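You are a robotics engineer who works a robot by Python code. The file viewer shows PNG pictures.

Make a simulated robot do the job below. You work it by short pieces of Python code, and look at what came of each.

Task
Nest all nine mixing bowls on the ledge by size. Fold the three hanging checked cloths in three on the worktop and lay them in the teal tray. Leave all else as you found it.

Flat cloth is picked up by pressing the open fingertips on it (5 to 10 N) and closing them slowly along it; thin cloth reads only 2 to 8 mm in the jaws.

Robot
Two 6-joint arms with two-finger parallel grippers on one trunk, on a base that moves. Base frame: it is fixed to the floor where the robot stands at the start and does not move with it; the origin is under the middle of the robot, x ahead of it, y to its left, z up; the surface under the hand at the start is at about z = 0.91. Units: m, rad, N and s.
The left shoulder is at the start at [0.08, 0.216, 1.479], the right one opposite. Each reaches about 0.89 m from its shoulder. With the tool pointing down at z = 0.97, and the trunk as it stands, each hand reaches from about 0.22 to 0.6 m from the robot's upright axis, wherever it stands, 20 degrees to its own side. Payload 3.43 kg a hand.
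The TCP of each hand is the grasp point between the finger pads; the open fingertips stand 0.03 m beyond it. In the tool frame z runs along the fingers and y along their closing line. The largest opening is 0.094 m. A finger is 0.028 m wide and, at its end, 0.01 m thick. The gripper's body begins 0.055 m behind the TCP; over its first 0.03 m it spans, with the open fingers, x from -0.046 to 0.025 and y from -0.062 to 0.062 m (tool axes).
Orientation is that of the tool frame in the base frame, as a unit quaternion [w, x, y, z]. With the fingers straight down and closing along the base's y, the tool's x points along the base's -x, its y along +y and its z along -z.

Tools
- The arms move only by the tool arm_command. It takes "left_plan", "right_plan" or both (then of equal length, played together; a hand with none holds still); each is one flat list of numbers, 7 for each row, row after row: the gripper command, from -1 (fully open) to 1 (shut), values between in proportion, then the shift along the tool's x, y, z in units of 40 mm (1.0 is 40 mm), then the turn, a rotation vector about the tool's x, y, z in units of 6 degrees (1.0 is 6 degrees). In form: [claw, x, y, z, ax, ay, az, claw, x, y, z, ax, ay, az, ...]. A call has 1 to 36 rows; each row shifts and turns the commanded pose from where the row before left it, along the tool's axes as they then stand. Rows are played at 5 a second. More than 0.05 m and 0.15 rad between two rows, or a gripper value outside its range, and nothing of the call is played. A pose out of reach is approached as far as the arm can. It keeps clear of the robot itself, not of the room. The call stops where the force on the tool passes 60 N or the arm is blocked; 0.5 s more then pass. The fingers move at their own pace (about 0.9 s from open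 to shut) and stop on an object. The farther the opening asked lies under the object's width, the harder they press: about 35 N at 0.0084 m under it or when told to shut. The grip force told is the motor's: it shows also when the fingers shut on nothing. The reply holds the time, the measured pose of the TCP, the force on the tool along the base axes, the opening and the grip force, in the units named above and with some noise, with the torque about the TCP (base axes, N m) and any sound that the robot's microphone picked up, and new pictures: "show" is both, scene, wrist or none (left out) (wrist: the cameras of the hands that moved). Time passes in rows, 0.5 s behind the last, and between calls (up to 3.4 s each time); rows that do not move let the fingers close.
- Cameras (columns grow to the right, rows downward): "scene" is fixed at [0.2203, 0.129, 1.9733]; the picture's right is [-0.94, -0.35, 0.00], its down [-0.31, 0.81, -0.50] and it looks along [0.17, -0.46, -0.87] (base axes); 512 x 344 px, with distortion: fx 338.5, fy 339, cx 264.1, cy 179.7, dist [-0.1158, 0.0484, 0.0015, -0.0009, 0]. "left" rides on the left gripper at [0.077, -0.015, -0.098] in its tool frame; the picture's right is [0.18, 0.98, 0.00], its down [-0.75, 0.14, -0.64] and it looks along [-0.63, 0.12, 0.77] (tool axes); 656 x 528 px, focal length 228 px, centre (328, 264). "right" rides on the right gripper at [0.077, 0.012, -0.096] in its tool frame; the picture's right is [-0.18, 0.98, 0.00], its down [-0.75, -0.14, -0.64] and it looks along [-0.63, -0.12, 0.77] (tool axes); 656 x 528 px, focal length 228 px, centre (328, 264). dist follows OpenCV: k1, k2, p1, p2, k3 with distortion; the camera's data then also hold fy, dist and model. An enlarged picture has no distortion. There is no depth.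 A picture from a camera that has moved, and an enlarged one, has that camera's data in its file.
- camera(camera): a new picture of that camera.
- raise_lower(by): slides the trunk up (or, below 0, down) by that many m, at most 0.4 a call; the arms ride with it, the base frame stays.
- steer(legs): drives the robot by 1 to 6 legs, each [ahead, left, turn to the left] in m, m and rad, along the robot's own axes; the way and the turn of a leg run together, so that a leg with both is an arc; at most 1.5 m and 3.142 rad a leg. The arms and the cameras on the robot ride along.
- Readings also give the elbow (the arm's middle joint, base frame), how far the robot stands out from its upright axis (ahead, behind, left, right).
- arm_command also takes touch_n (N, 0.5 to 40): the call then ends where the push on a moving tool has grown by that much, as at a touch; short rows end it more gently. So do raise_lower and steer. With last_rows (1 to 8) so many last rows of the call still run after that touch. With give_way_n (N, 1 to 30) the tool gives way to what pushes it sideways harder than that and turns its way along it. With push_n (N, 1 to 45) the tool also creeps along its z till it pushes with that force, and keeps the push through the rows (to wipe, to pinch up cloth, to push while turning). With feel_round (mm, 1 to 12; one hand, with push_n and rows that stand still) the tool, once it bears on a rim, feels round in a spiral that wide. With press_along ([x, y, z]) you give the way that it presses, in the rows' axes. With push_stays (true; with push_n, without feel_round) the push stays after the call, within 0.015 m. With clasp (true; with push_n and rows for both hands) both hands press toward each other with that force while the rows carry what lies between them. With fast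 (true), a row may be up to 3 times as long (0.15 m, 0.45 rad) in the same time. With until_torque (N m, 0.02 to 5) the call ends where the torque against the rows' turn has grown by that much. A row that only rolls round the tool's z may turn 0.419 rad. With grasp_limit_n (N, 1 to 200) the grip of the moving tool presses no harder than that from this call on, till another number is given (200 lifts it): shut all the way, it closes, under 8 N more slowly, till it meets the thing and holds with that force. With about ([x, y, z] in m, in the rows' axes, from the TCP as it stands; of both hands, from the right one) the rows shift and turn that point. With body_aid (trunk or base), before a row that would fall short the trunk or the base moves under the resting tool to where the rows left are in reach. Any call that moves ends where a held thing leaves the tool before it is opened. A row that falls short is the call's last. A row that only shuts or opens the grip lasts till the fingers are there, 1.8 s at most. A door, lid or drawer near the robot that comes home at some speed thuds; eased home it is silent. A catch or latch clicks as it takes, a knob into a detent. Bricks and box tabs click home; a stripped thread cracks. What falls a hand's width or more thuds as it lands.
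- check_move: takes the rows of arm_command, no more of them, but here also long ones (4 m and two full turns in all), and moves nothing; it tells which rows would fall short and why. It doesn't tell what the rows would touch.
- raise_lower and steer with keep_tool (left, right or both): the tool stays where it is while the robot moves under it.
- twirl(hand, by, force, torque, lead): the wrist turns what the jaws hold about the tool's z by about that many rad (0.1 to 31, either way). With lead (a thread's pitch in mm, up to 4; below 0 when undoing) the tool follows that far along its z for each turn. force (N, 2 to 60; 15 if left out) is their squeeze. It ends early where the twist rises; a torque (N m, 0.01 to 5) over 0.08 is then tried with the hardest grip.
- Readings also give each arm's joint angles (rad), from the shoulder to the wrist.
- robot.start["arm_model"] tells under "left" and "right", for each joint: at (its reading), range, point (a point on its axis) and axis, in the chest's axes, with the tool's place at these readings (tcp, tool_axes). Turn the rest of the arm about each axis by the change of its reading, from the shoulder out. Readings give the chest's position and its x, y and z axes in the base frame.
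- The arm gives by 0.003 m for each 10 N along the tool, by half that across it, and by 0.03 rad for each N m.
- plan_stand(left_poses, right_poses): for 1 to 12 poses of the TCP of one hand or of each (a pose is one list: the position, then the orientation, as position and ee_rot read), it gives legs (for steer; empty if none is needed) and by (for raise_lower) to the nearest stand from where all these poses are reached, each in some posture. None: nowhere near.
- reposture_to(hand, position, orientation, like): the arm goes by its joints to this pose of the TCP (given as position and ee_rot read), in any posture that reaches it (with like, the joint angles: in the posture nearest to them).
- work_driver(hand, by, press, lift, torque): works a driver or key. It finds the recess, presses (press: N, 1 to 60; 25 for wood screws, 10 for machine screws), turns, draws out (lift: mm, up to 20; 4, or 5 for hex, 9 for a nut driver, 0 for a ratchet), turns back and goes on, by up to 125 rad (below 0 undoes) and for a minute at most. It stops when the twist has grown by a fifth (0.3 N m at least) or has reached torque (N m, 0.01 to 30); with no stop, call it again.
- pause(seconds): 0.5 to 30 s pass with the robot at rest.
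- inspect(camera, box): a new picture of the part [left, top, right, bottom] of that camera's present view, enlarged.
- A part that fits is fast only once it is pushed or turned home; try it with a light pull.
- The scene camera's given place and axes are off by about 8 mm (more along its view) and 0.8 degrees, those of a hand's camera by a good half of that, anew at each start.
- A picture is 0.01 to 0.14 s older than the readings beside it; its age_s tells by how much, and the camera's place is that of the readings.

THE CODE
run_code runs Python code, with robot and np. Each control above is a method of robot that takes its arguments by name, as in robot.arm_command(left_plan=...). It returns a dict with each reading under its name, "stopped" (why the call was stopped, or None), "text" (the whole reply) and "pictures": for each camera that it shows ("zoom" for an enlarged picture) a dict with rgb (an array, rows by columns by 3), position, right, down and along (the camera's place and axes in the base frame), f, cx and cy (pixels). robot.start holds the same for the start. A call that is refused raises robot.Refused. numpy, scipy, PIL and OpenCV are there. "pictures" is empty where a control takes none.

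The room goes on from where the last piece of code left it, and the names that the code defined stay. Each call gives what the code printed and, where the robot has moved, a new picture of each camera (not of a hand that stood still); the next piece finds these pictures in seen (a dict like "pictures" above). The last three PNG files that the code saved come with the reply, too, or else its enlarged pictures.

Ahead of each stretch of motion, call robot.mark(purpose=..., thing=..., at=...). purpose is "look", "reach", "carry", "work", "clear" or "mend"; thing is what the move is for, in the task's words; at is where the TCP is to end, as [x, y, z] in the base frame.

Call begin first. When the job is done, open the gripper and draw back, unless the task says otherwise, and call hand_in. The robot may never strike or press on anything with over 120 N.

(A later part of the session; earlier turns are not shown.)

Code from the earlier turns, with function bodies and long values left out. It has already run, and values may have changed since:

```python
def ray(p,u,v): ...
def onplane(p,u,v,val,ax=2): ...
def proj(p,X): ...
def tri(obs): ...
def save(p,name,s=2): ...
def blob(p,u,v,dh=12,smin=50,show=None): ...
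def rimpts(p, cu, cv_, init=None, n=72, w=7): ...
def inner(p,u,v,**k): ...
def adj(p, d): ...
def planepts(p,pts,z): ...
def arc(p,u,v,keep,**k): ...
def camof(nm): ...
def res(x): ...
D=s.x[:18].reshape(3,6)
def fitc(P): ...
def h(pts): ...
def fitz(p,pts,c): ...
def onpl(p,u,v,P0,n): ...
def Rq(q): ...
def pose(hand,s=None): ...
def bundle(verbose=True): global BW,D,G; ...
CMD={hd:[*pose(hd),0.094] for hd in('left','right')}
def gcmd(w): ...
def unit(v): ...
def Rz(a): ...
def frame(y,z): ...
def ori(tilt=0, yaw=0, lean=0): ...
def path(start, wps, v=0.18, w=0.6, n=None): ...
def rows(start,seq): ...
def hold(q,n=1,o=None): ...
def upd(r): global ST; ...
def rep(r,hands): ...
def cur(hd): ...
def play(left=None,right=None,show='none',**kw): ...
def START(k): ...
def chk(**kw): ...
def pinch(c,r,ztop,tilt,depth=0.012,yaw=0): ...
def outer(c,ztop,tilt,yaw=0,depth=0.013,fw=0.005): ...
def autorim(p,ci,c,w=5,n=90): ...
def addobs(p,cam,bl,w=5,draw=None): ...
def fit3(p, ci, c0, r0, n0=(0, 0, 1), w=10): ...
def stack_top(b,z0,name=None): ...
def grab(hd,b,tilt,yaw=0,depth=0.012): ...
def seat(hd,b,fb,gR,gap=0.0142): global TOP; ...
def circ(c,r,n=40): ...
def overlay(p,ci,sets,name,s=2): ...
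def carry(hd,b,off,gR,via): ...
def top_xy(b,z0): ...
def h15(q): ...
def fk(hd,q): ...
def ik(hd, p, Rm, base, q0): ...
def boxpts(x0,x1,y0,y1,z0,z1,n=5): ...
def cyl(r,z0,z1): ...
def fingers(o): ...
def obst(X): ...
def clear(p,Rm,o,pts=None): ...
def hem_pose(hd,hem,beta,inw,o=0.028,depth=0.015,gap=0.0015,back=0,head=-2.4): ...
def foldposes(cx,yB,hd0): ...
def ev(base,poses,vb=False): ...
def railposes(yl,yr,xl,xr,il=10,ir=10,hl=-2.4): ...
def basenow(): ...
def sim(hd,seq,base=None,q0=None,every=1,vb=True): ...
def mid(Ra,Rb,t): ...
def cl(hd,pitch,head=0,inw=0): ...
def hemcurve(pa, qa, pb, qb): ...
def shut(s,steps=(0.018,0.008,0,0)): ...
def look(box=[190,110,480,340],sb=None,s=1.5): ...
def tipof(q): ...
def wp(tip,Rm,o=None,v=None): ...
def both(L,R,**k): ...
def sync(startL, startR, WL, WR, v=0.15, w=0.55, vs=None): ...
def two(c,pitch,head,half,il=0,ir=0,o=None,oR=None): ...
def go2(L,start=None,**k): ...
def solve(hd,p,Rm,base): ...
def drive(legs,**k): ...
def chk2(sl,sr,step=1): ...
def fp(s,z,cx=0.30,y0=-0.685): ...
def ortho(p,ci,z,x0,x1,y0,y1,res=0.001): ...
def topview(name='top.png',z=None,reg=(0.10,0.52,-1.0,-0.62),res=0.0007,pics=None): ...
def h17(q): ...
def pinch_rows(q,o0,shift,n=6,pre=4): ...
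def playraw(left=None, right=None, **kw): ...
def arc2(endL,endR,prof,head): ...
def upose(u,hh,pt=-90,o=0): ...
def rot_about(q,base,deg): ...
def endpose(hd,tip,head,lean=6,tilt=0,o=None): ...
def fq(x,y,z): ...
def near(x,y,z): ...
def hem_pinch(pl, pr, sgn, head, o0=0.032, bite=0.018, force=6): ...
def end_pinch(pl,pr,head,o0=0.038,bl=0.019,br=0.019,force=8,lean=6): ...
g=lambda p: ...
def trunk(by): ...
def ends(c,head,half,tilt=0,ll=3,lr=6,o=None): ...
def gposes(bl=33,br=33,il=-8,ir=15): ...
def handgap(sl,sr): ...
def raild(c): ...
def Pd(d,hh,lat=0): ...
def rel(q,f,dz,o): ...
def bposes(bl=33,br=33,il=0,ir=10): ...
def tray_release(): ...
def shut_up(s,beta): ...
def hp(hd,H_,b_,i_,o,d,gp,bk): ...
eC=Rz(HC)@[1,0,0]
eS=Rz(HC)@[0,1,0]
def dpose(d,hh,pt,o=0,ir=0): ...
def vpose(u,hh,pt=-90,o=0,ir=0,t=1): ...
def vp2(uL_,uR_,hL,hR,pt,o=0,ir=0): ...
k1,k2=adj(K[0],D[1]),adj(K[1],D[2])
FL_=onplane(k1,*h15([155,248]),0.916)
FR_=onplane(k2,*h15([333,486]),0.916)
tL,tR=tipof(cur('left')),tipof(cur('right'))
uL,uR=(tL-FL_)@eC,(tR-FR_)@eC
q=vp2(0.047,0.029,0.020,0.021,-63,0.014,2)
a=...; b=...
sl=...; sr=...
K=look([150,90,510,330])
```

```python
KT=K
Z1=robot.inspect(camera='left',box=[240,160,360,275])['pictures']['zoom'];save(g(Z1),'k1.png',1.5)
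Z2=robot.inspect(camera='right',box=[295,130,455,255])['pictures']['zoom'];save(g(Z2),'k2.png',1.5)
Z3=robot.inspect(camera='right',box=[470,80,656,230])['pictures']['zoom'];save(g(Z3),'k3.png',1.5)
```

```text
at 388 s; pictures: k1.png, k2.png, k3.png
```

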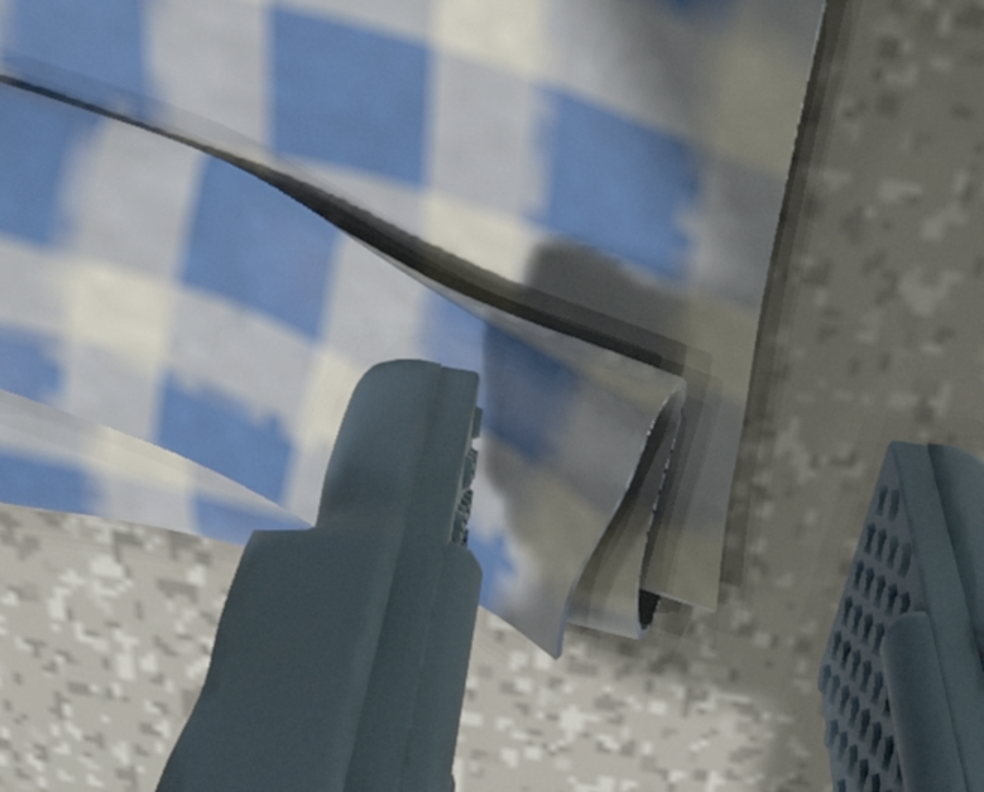

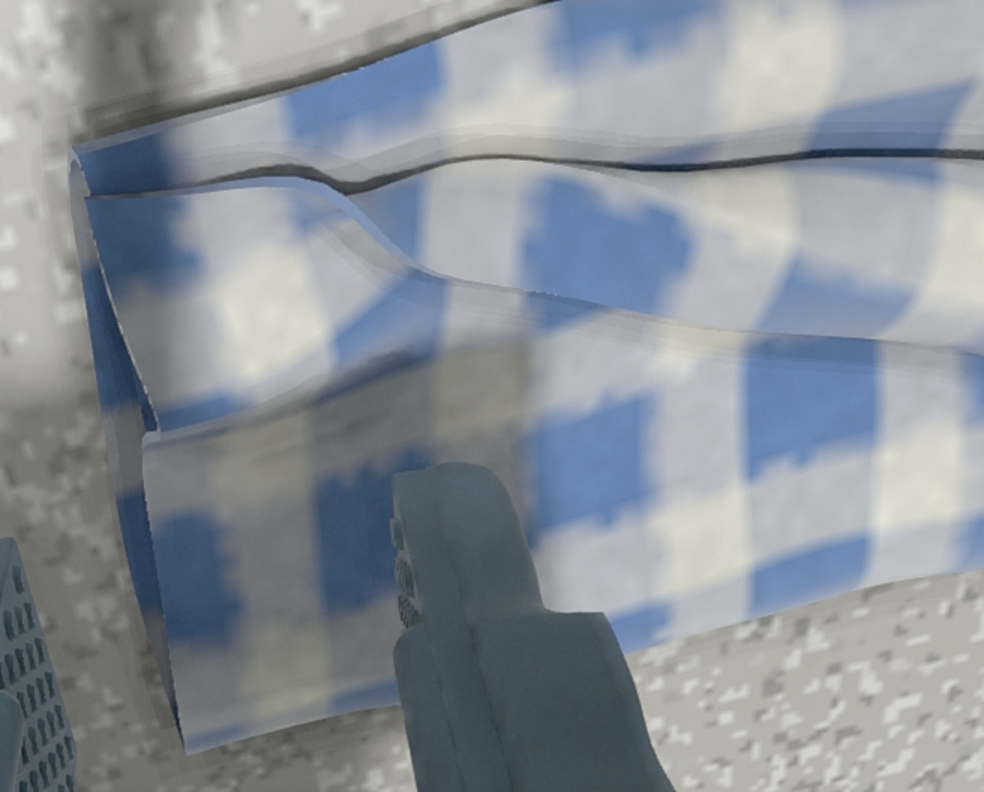

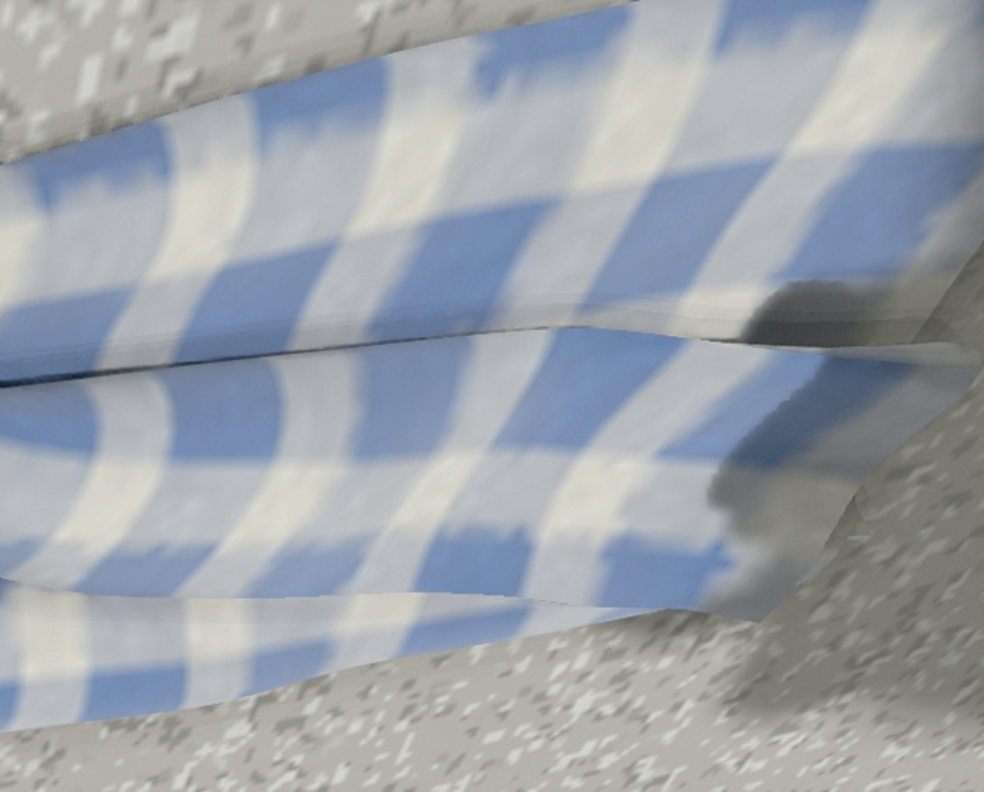

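```python
z1,z2,z3=adj(Z1,D[1]),adj(Z2,D[2]),adj(Z3,D[2])
print('corner',tri([(z1,*h15([557,657])),(z3,*h15([762,623]))]))
print('reverse fold',tri([(z1,*h15([682,385])),(z3,*h15([980,352]))]))
k1,k2=adj(KT[0],D[1]),adj(KT[1],D[2])
print('hem');hemcurve(z1,h15([[490,612],[300,520],[200,470],[100,430],[10,395]]),z3,h15([[762,623],[700,610],[650,608],[540,602],[400,593],[200,597],[50,590],[0,580]]))
print('second fold end',[np.round(onplane(z1,*h15([640,636]),z),4) for z in(0.914,0.918,0.922)])
print('inner corner',[np.round(onplane(z1,*h15([715,610]),z),4) for z in(0.914,0.918)])
print('first fold',onplane(k1,*h15([542,247]),0.916),onplane(z2,*h15([74,150]),0.916))
print('right: top corner',onplane(z2,*h15([88,197]),0.917),'pleat',onplane(z2,*h15([155,433]),0.922),'second fold',onplane(z2,*h15([187,752]),0.916))
```

```text
corner (array([ 0.4256, -0.7854,  0.9264]), [0.00043996686328803803, 0.0004399668632879117])
reverse fold (array([ 0.4371, -0.7484,  0.924 ]), [0.001210035430601263, 0.0012100354306011213])
hem
   [ 0.4164 -0.7825  0.9221] 0.0000
   [ 0.3919 -0.7748  0.9191] 0.0000
   [ 0.3792 -0.7707  0.9171] 0.0000
   [ 0.3678 -0.7663  0.9183] 0.0000
   [ 0.3572 -0.7632  0.9181] 0.0000
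second fold end [array([ 0.4349, -0.7891,  0.914 ]), array([ 0.4352, -0.7862,  0.918 ]), array([ 0.4354, -0.7832,  0.922 ])]
inner corner [array([ 0.4442, -0.7834,  0.914 ]), array([ 0.4442, -0.7805,  0.918 ])]
first fold [ 0.4462 -0.7051  0.916 ] [ 0.1937 -0.6841  0.916 ]
right: top corner [ 0.1937 -0.6888  0.917 ] pleat [ 0.1934 -0.7149  0.922 ] second fold [ 0.184  -0.7659  0.916 ]
at 388 s; pictures: none, as the robot has not moved
```

```python
Rs=ori(0,-95,0)
def lead(x,y,z,o=0,v=None): return wp(np.array([x,y-0.014,z]),Rs,o,v)
sl=path(cur('left'),[lead(0.4185,-0.793,0.936),lead(0.4185,-0.793,0.9198,0,0.04),lead(0.420,-0.775,0.9198,0,0.035),lead(0.423,-0.745,0.920,0,0.035),lead(0.426,-0.718,0.921,0,0.035),lead(0.428,-0.706,0.934,0,0.05),lead(0.43,-0.715,0.955,0.02,0.06)],v=0.07)
sim('left',sl,vb=False);chk(left=sl)
robot.mark(purpose='mend',thing='blue checked cloth',at=list(map(float,sl[-1][0])))
r=play(left=sl)
K=look([100,90,460,330]);TP=topview(z=0.916,reg=(0.12,0.54,-0.85,-0.60))
```

```text
left 23 rows; margin 0.06 step 0.06 err 0.000 {'top': 0.01} q end [ 0.1   0.41  1.53 -0.   -1.95 -0.53]
every row is in reach
left p [ 0.4297 -0.7291  0.9851] err [-0.3 -0.1  0.1] rot err 0.008 open 0.0197 grip 0.0 F [2.5, 0.0, -0.8] T [-0.03, 0.3, -0.22]
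stopped None ["left joints allow a turn about the tool's z of: [2.443, -3.491]"]
at 393 s; pictures: scene, left, k1.png, k2.png, top.png
```

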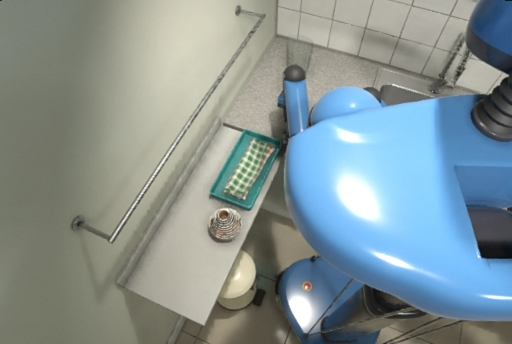

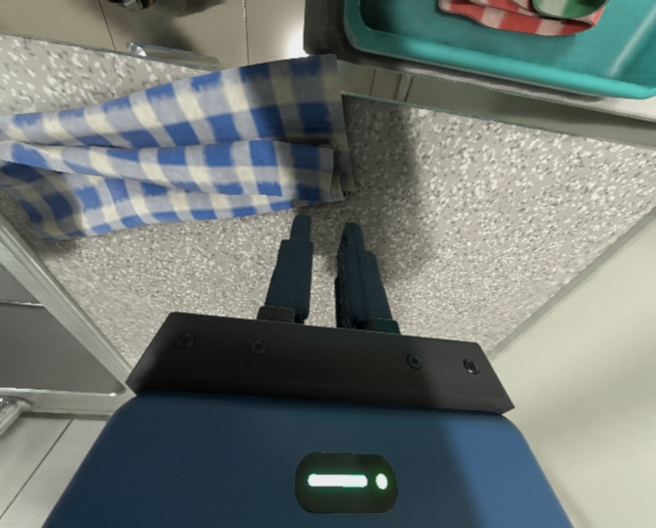

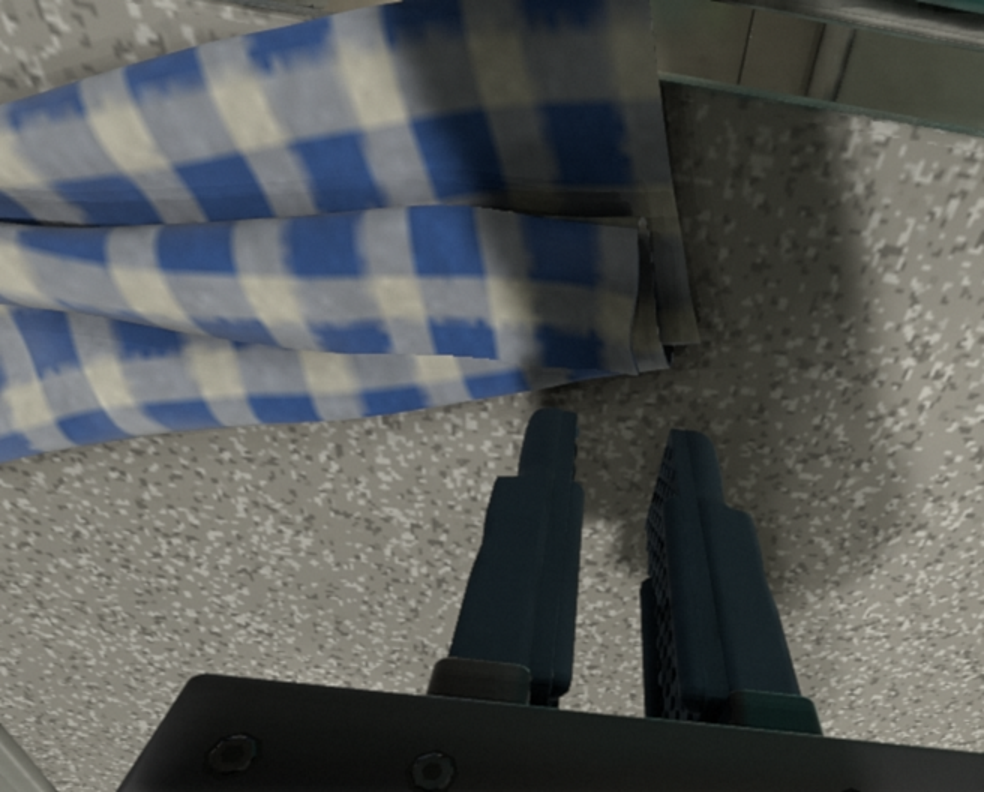

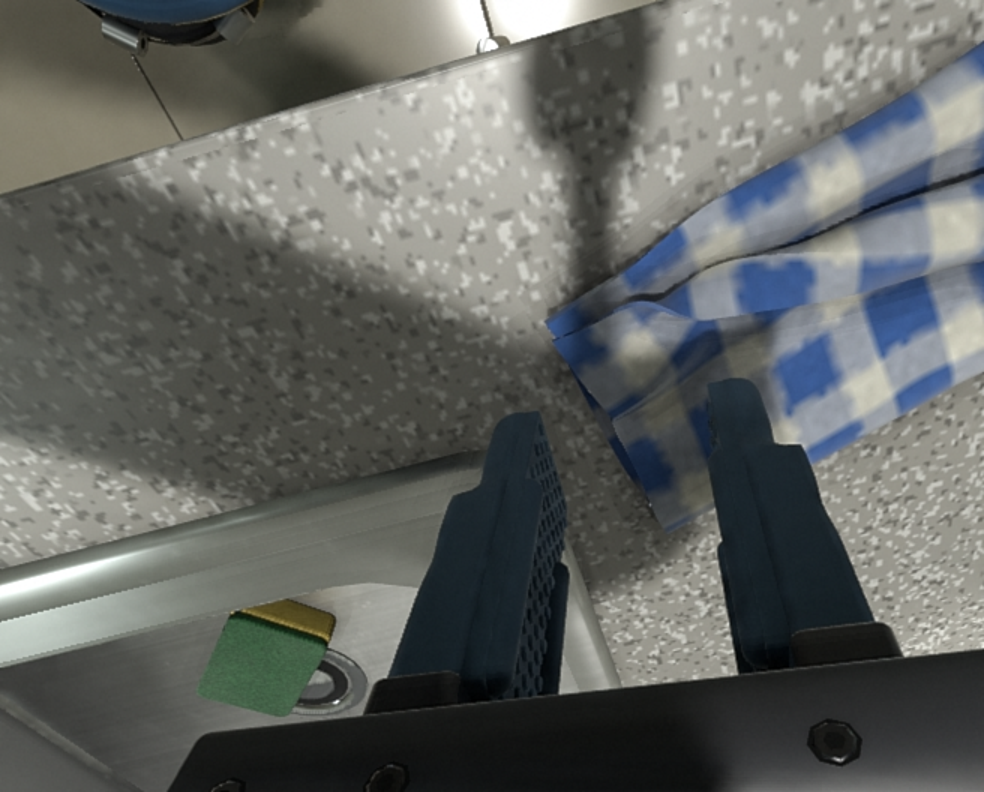

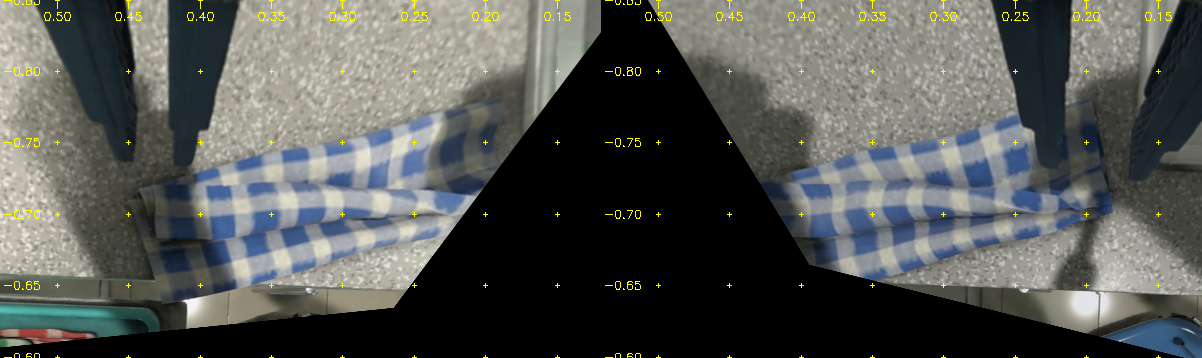

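```python
KT2=K;tp1=adj(TP[0],D[1])
sl=path(cur('left'),[wp(fq(0.392,-0.714,0.036),cl('left',-92,-90),0.024)],v=0.08,w=0.7)
sim('left',sl,vb=False);chk(left=sl);print(handgap(sl,hold(cur('right'),len(sl))))
robot.mark(purpose='mend',thing='blue checked cloth',at=[0.392,-0.714,0.948])
r=play(left=sl)
Z1=robot.inspect(camera='left',box=[220,110,420,280])['pictures']['zoom'];save(g(Z1),'k1.png',1.5)
Z3=robot.inspect(camera='right',box=[420,10,656,200])['pictures']['zoom'];save(g(Z3),'k3.png',1.5)
```

```text
left 12 rows; margin 0.03 step 0.13 err 0.000 {'tray': 0.049, 'top': 0.034} q end [ 0.04  0.35  1.6  -0.01 -1.98 -1.95]
every row is in reach
0.08396541975415252
left p [ 0.3923 -0.7147  0.9746] err [ 0.3     0.347  -0.3817] rot err 0.010 open 0.0237 grip 0.1 F [1.1, 1.0, -2.2] T [0.16, 0.19, -0.22]
stopped None ["left joints allow a turn about the tool's z of: [1.047, -4.887]"]
at 396 s; pictures: scene, left, k1.png, k3.png
```

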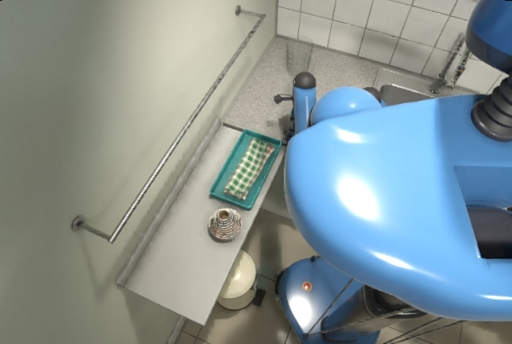

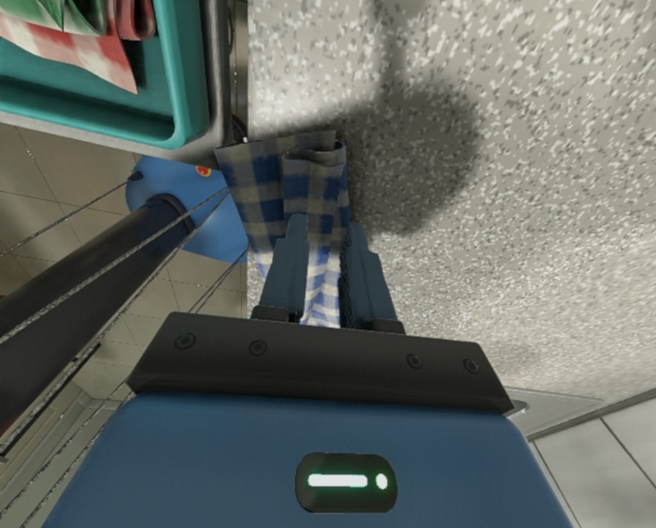

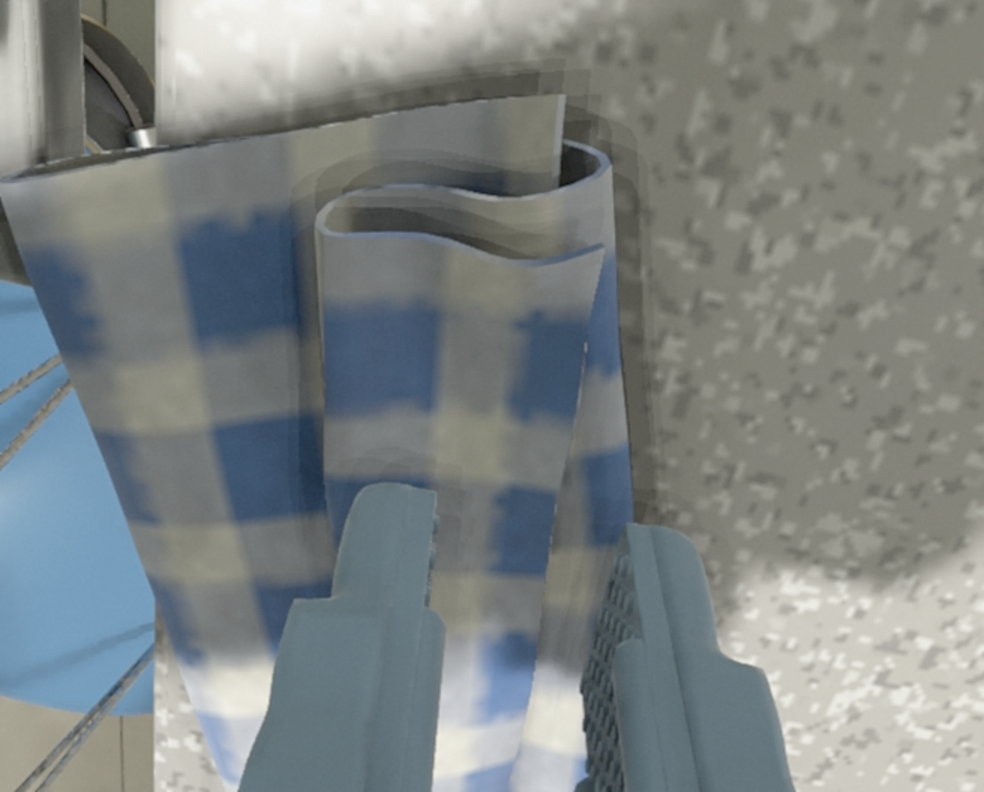

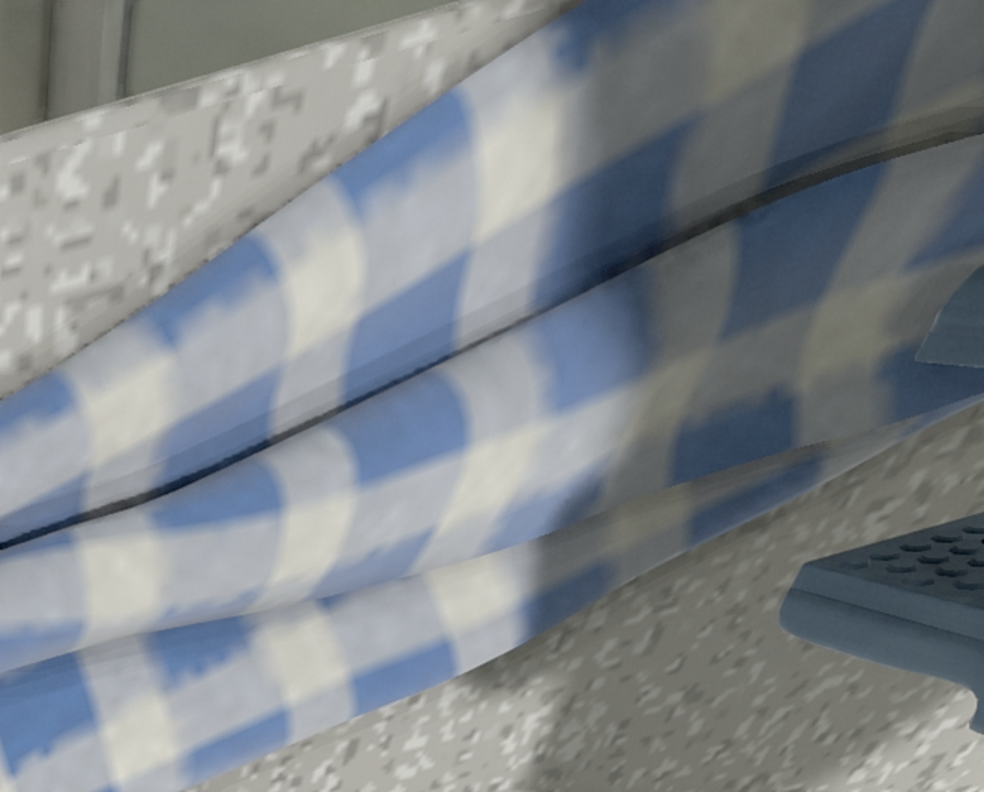

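```python
z1,z3=adj(Z1,D[1]),adj(Z3,D[2]);k1=adj(KT2[0],D[1])
print('corner',tri([(z1,*h15([603,246])),(k1,*h15([637,373]))]))
print('2nd fold end',tri([(z1,*h15([610,165])),(k1,*h15([668,368]))]))
print('rev fold end',tri([(z1,*h15([318,222])),(k1,*h15([640,220]))]))
print('inner corner',tri([(z1,*h15([563,96])),(k1,*h15([699,343]))]))
print('hem');hemcurve(z1,h15([[596,290],[585,350],[572,430],[556,510],[545,600],[533,690],[517,770]]),k1,h15([[637,373],[560,367],[500,360],[440,355],[370,354],[300,350],[220,342],[140,322],[60,308]]))
print('2nd fold');hemcurve(z1,h15([[615,260],[620,330],[628,420],[632,510]]),k1,h15([[668,368],[600,378],[530,391],[460,402],[370,417],[250,426],[150,434]]))
```

```text
corner (array([ 0.4347, -0.7178,  0.922 ]), [0.00018243623489096655, 0.00018243623489088323])
2nd fold end (array([ 0.4435, -0.717 ,  0.9183]), [0.00044103020463908673, 0.0004410302046390831])
rev fold end (array([ 0.431 , -0.6803,  0.9229]), [7.986121344111847e-05, 7.986121344107205e-05])
inner corner (array([ 0.4504, -0.7092,  0.9189]), [0.00012850905684567472, 0.00012850905684561498])
hem
   [ 0.4291 -0.7181  0.9219] 0.0001
   [ 0.4207 -0.7184  0.9217] 0.0000
   [ 0.4078 -0.7192  0.9198] 0.0000
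   [ 0.3933 -0.7197  0.9183] 0.0000
   [ 0.3744 -0.7215  0.9157] 0.0001
   [ 0.3543 -0.7231  0.9154] 0.0000
   [ 0.3334 -0.7237  0.9148] 0.0001
2nd fold
   [ 0.4325 -0.72    0.9185] 0.0000
   [ 0.4228 -0.7232  0.9173] 0.0001
   [ 0.4095 -0.7276  0.9165] 0.0000
   [ 0.3946 -0.7319  0.9163] 0.0000
at 396 s; pictures: none, as the robot has not moved
```

```python
o0=0.024;e=np.array([0,1.,0]);Rl=cl('left',-92,-91)
gl=np.array([0.409,-0.7190+0.019-o0/2,0.9215])
robot.mark(purpose='mend',thing='blue checked cloth',at=list(map(float,gl+[0,0,0.026])))
r=play(left=path(cur('left'),[wp(gl+[0,0,0.008],Rl,o0),wp(gl,Rl,o0)],v=0.05))
r=playraw(left=pinch_rows(CMD['left'],o0,e,n=7,pre=4),push_n=7)
print(tipof(cur('left')))
a=cur('left');dzs=(0.002,0.004,0.007,0.011,0.014)
r=play(left=[[a[0]+[0,0,dz],a[1],0.0] for dz in dzs])
Z1=robot.inspect(camera='left',box=[220,110,420,280])['pictures']['zoom'];save(g(Z1),'k1.png',1.5)
Z3=robot.inspect(camera='right',box=[420,10,656,200])['pictures']['zoom'];save(g(Z3),'k3.png',1.5)
```

```text
left p [ 0.4088 -0.713   0.9512] err [-0.1817  0.0468 -0.2817] rot err 0.005 open 0.0237 grip 0.1 F [1.1, 0.0, -0.5] T [0.2, 0.23, -0.31]
stopped None ["left joints allow a turn about the tool's z of: [0.873, -4.887]"]
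left p [ 0.4085 -0.704   0.9439] err [-0.4817 -1.4532 -7.5817] rot err 0.005 open 0.0019 grip 25.8 F [2.4, -1.4, 5.7] T [0.07, 0.31, -0.28]
stopped None ["left joints allow a turn about the tool's z of: [0.873, -4.887]"]
[ 0.4086 -0.703   0.9139]
left p [ 0.4088 -0.7026  0.9531] err [ 0.3  1.4 -4.8] rot err 0.007 open 0.0019 grip 25.4 F [-0.2, 1.5, -2.9] T [0.03, 0.03, -0.28]
stopped None ["left joints allow a turn about the tool's z of: [0.873, -4.887]"]
at 402 s; pictures: scene, left, k1.png, k3.png
```

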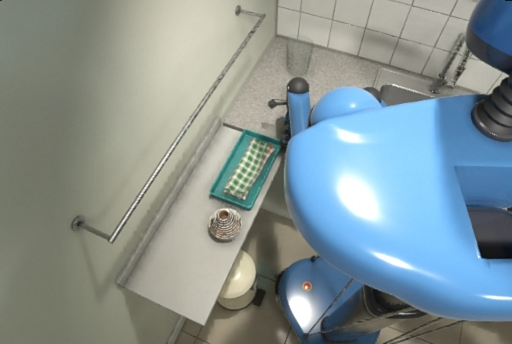

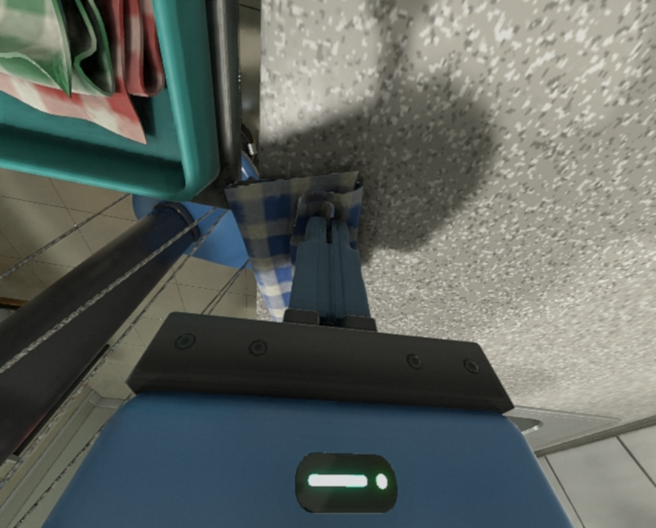

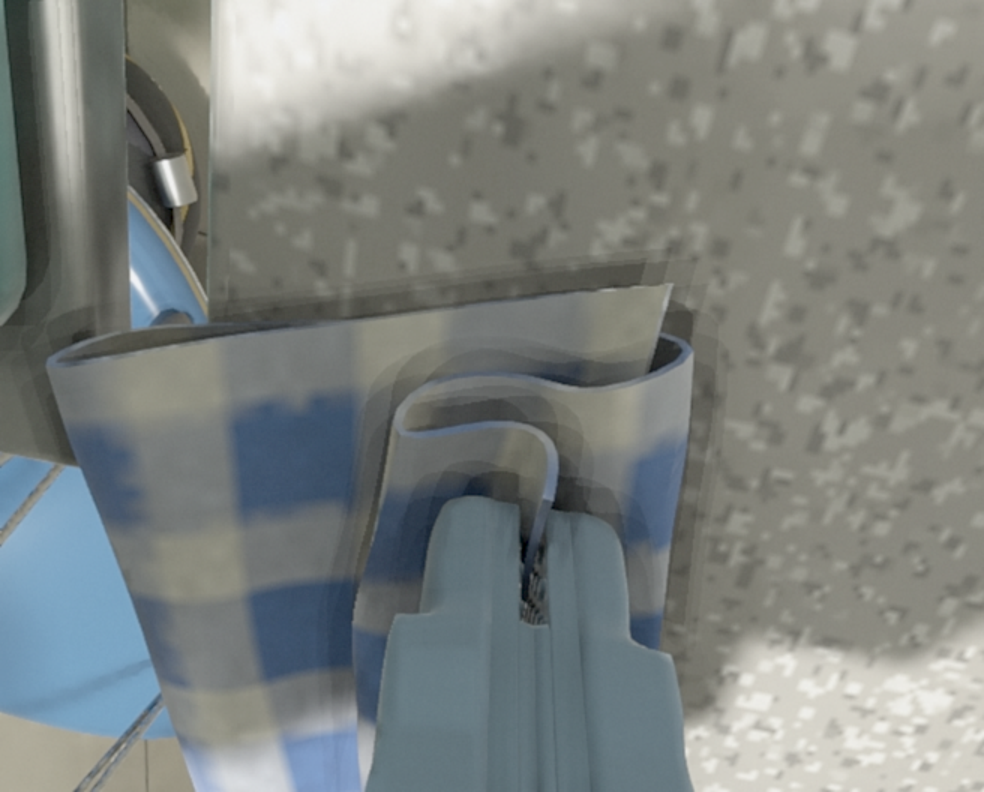

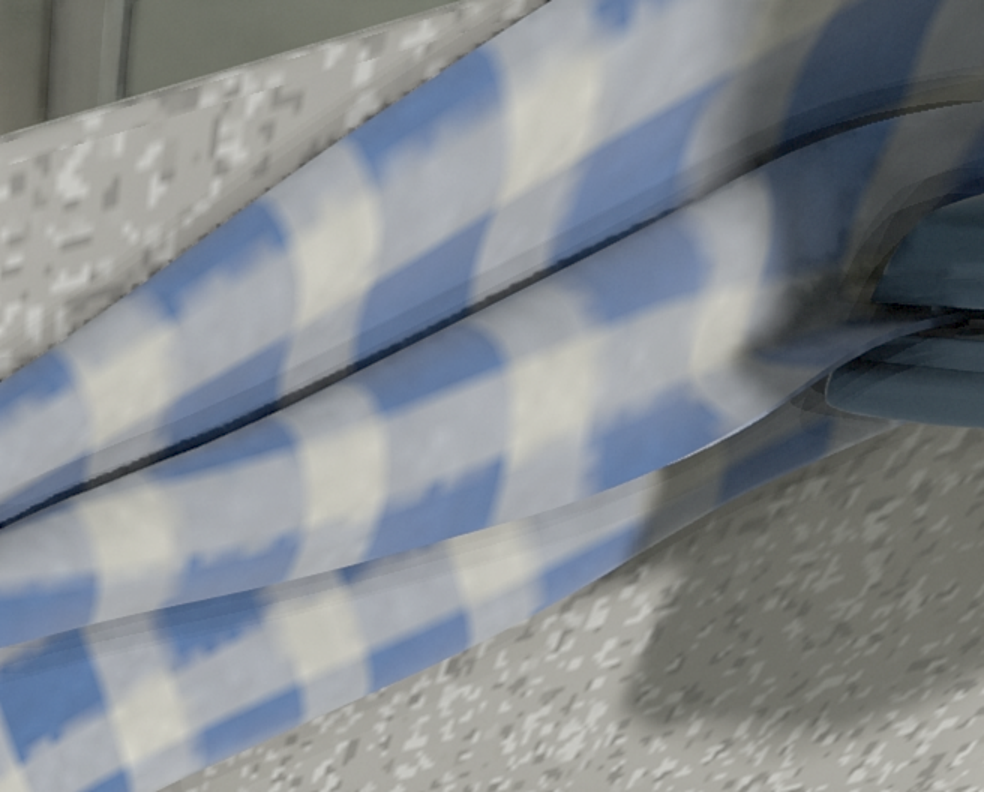

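```python
sl=path(cur('left'),[wp(fq(0.410,-0.722,0.040),cl('left',-90,-90),0),wp(fq(0.413,-0.765,0.050),cl('left',-90,-90),0),wp(fq(0.417,-0.826,0.040),cl('left',-90,-91),0)],v=0.055)
sim('left',sl,vb=False);chk(left=sl)
robot.mark(purpose='mend',thing='blue checked cloth',at=list(map(float,sl[-1][0])))
r=play(left=sl)
Z1=robot.inspect(camera='left',box=[100,90,420,330])['pictures']['zoom'];save(g(Z1),'k1.png',1.5)
Z3=robot.inspect(camera='right',box=[290,40,656,300])['pictures']['zoom'];save(g(Z3),'k3.png',1.5)
TP=topview(z=0.916,reg=(0.12,0.54,-0.90,-0.60))
```

```text
left 14 rows; margin 0.05 step 0.07 err 0.000 {'ledge': 0.049, 'tray': 0.037, 'top': 0.018} q end [ 0.01  0.67  1.08 -0.   -1.75 -1.94]
every row is in reach
left p [ 0.4175 -0.826   0.9791] err [0.5 0.  0.1] rot err 0.006 open 0.0019 grip 25.5 F [1.9, 1.6, -1.9] T [0.0, 0.32, -0.27]
stopped None ["left joints allow a turn about the tool's z of: [1.047, -4.887]"]
at 405 s; pictures: scene, left, k1.png, k3.png, top.png
```

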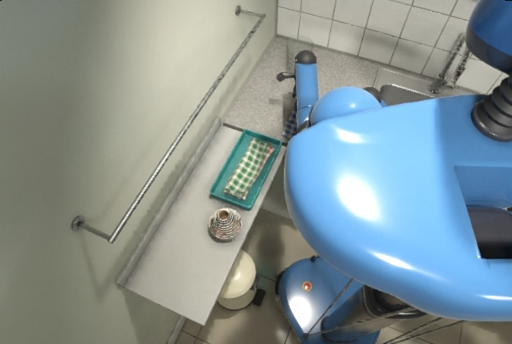

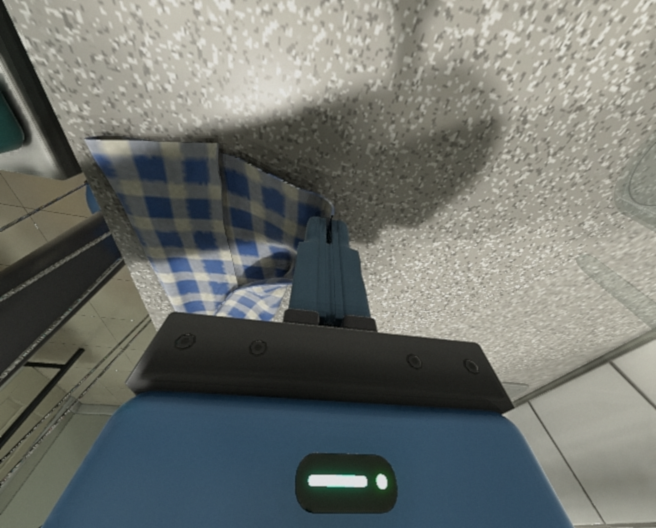

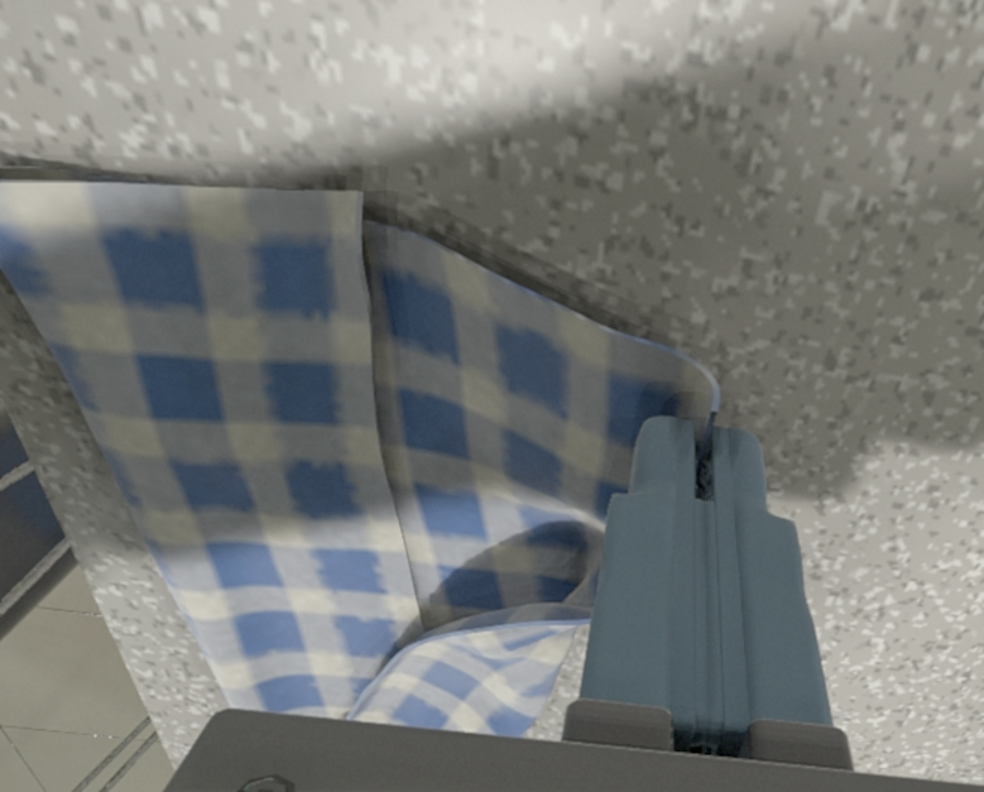

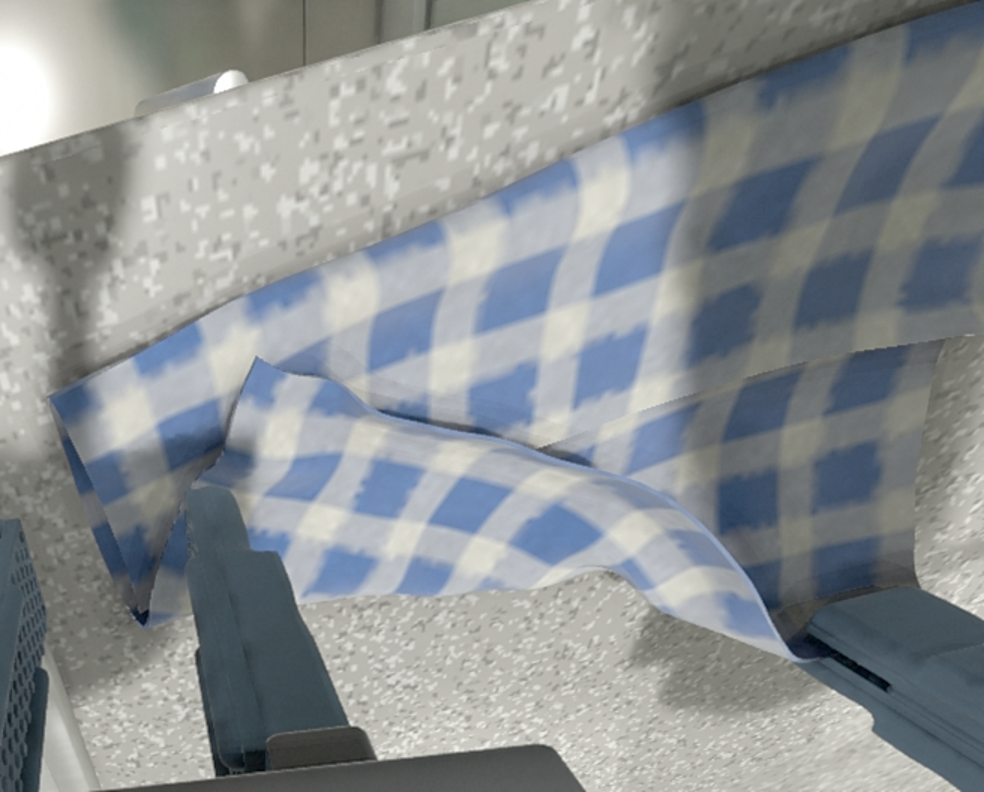

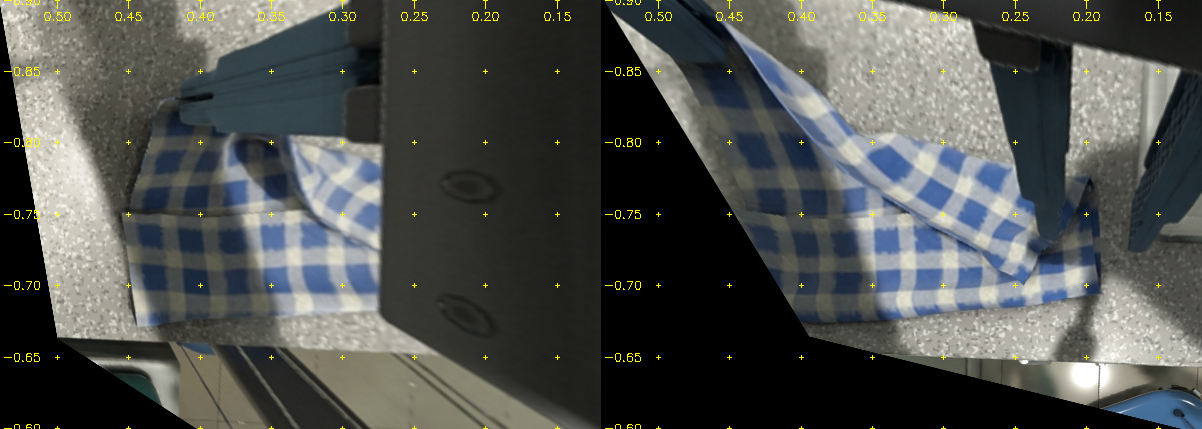

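```python
HC=-86
sl=path(cur('left'),[wp(fq(0.419,-0.797,0.053),cl('left',-86,-89),0),wp(fq(0.421,-0.76,0.062),cl('left',-79,-88),0),wp(fq(0.421,-0.722,0.047),cl('left',-71,-87),0),wp(fq(0.420,-0.697,0.021),cl('left',-65,HC),0)],v=0.06)
sim('left',sl,vb=False);chk(left=sl)
robot.mark(purpose='work',thing='blue checked cloth',at=list(map(float,sl[-1][0])))
r=play(left=sl)
Z1=robot.inspect(camera='left',box=[220,90,520,330])['pictures']['zoom'];save(g(Z1),'k1.png',1.5)
Z3=robot.inspect(camera='right',box=[290,40,656,300])['pictures']['zoom'];save(g(Z3),'k3.png',1.5)
TP=topview(z=0.916,reg=(0.12,0.54,-0.90,-0.60))
```

```text
left 15 rows; margin 0.17 step 0.09 err 0.000 {'ledge': 0.037, 'tray': 0.02, 'top': 0.016} q end [ 0.22  0.05  1.88  0.2  -1.54 -2.02]
every row is in reach
left p [ 0.4186 -0.6844  0.9582] err [-0.5156 -0.0477  1.0108] rot err 0.010 open 0.0019 grip 25.4 F [2.2, 0.0, -1.4] T [-0.07, 0.16, -0.36]
stopped None ["left joints allow a turn about the tool's z of: [0.873, -4.887]"]
at 409 s; pictures: scene, left, k1.png, k3.png, top.png
```

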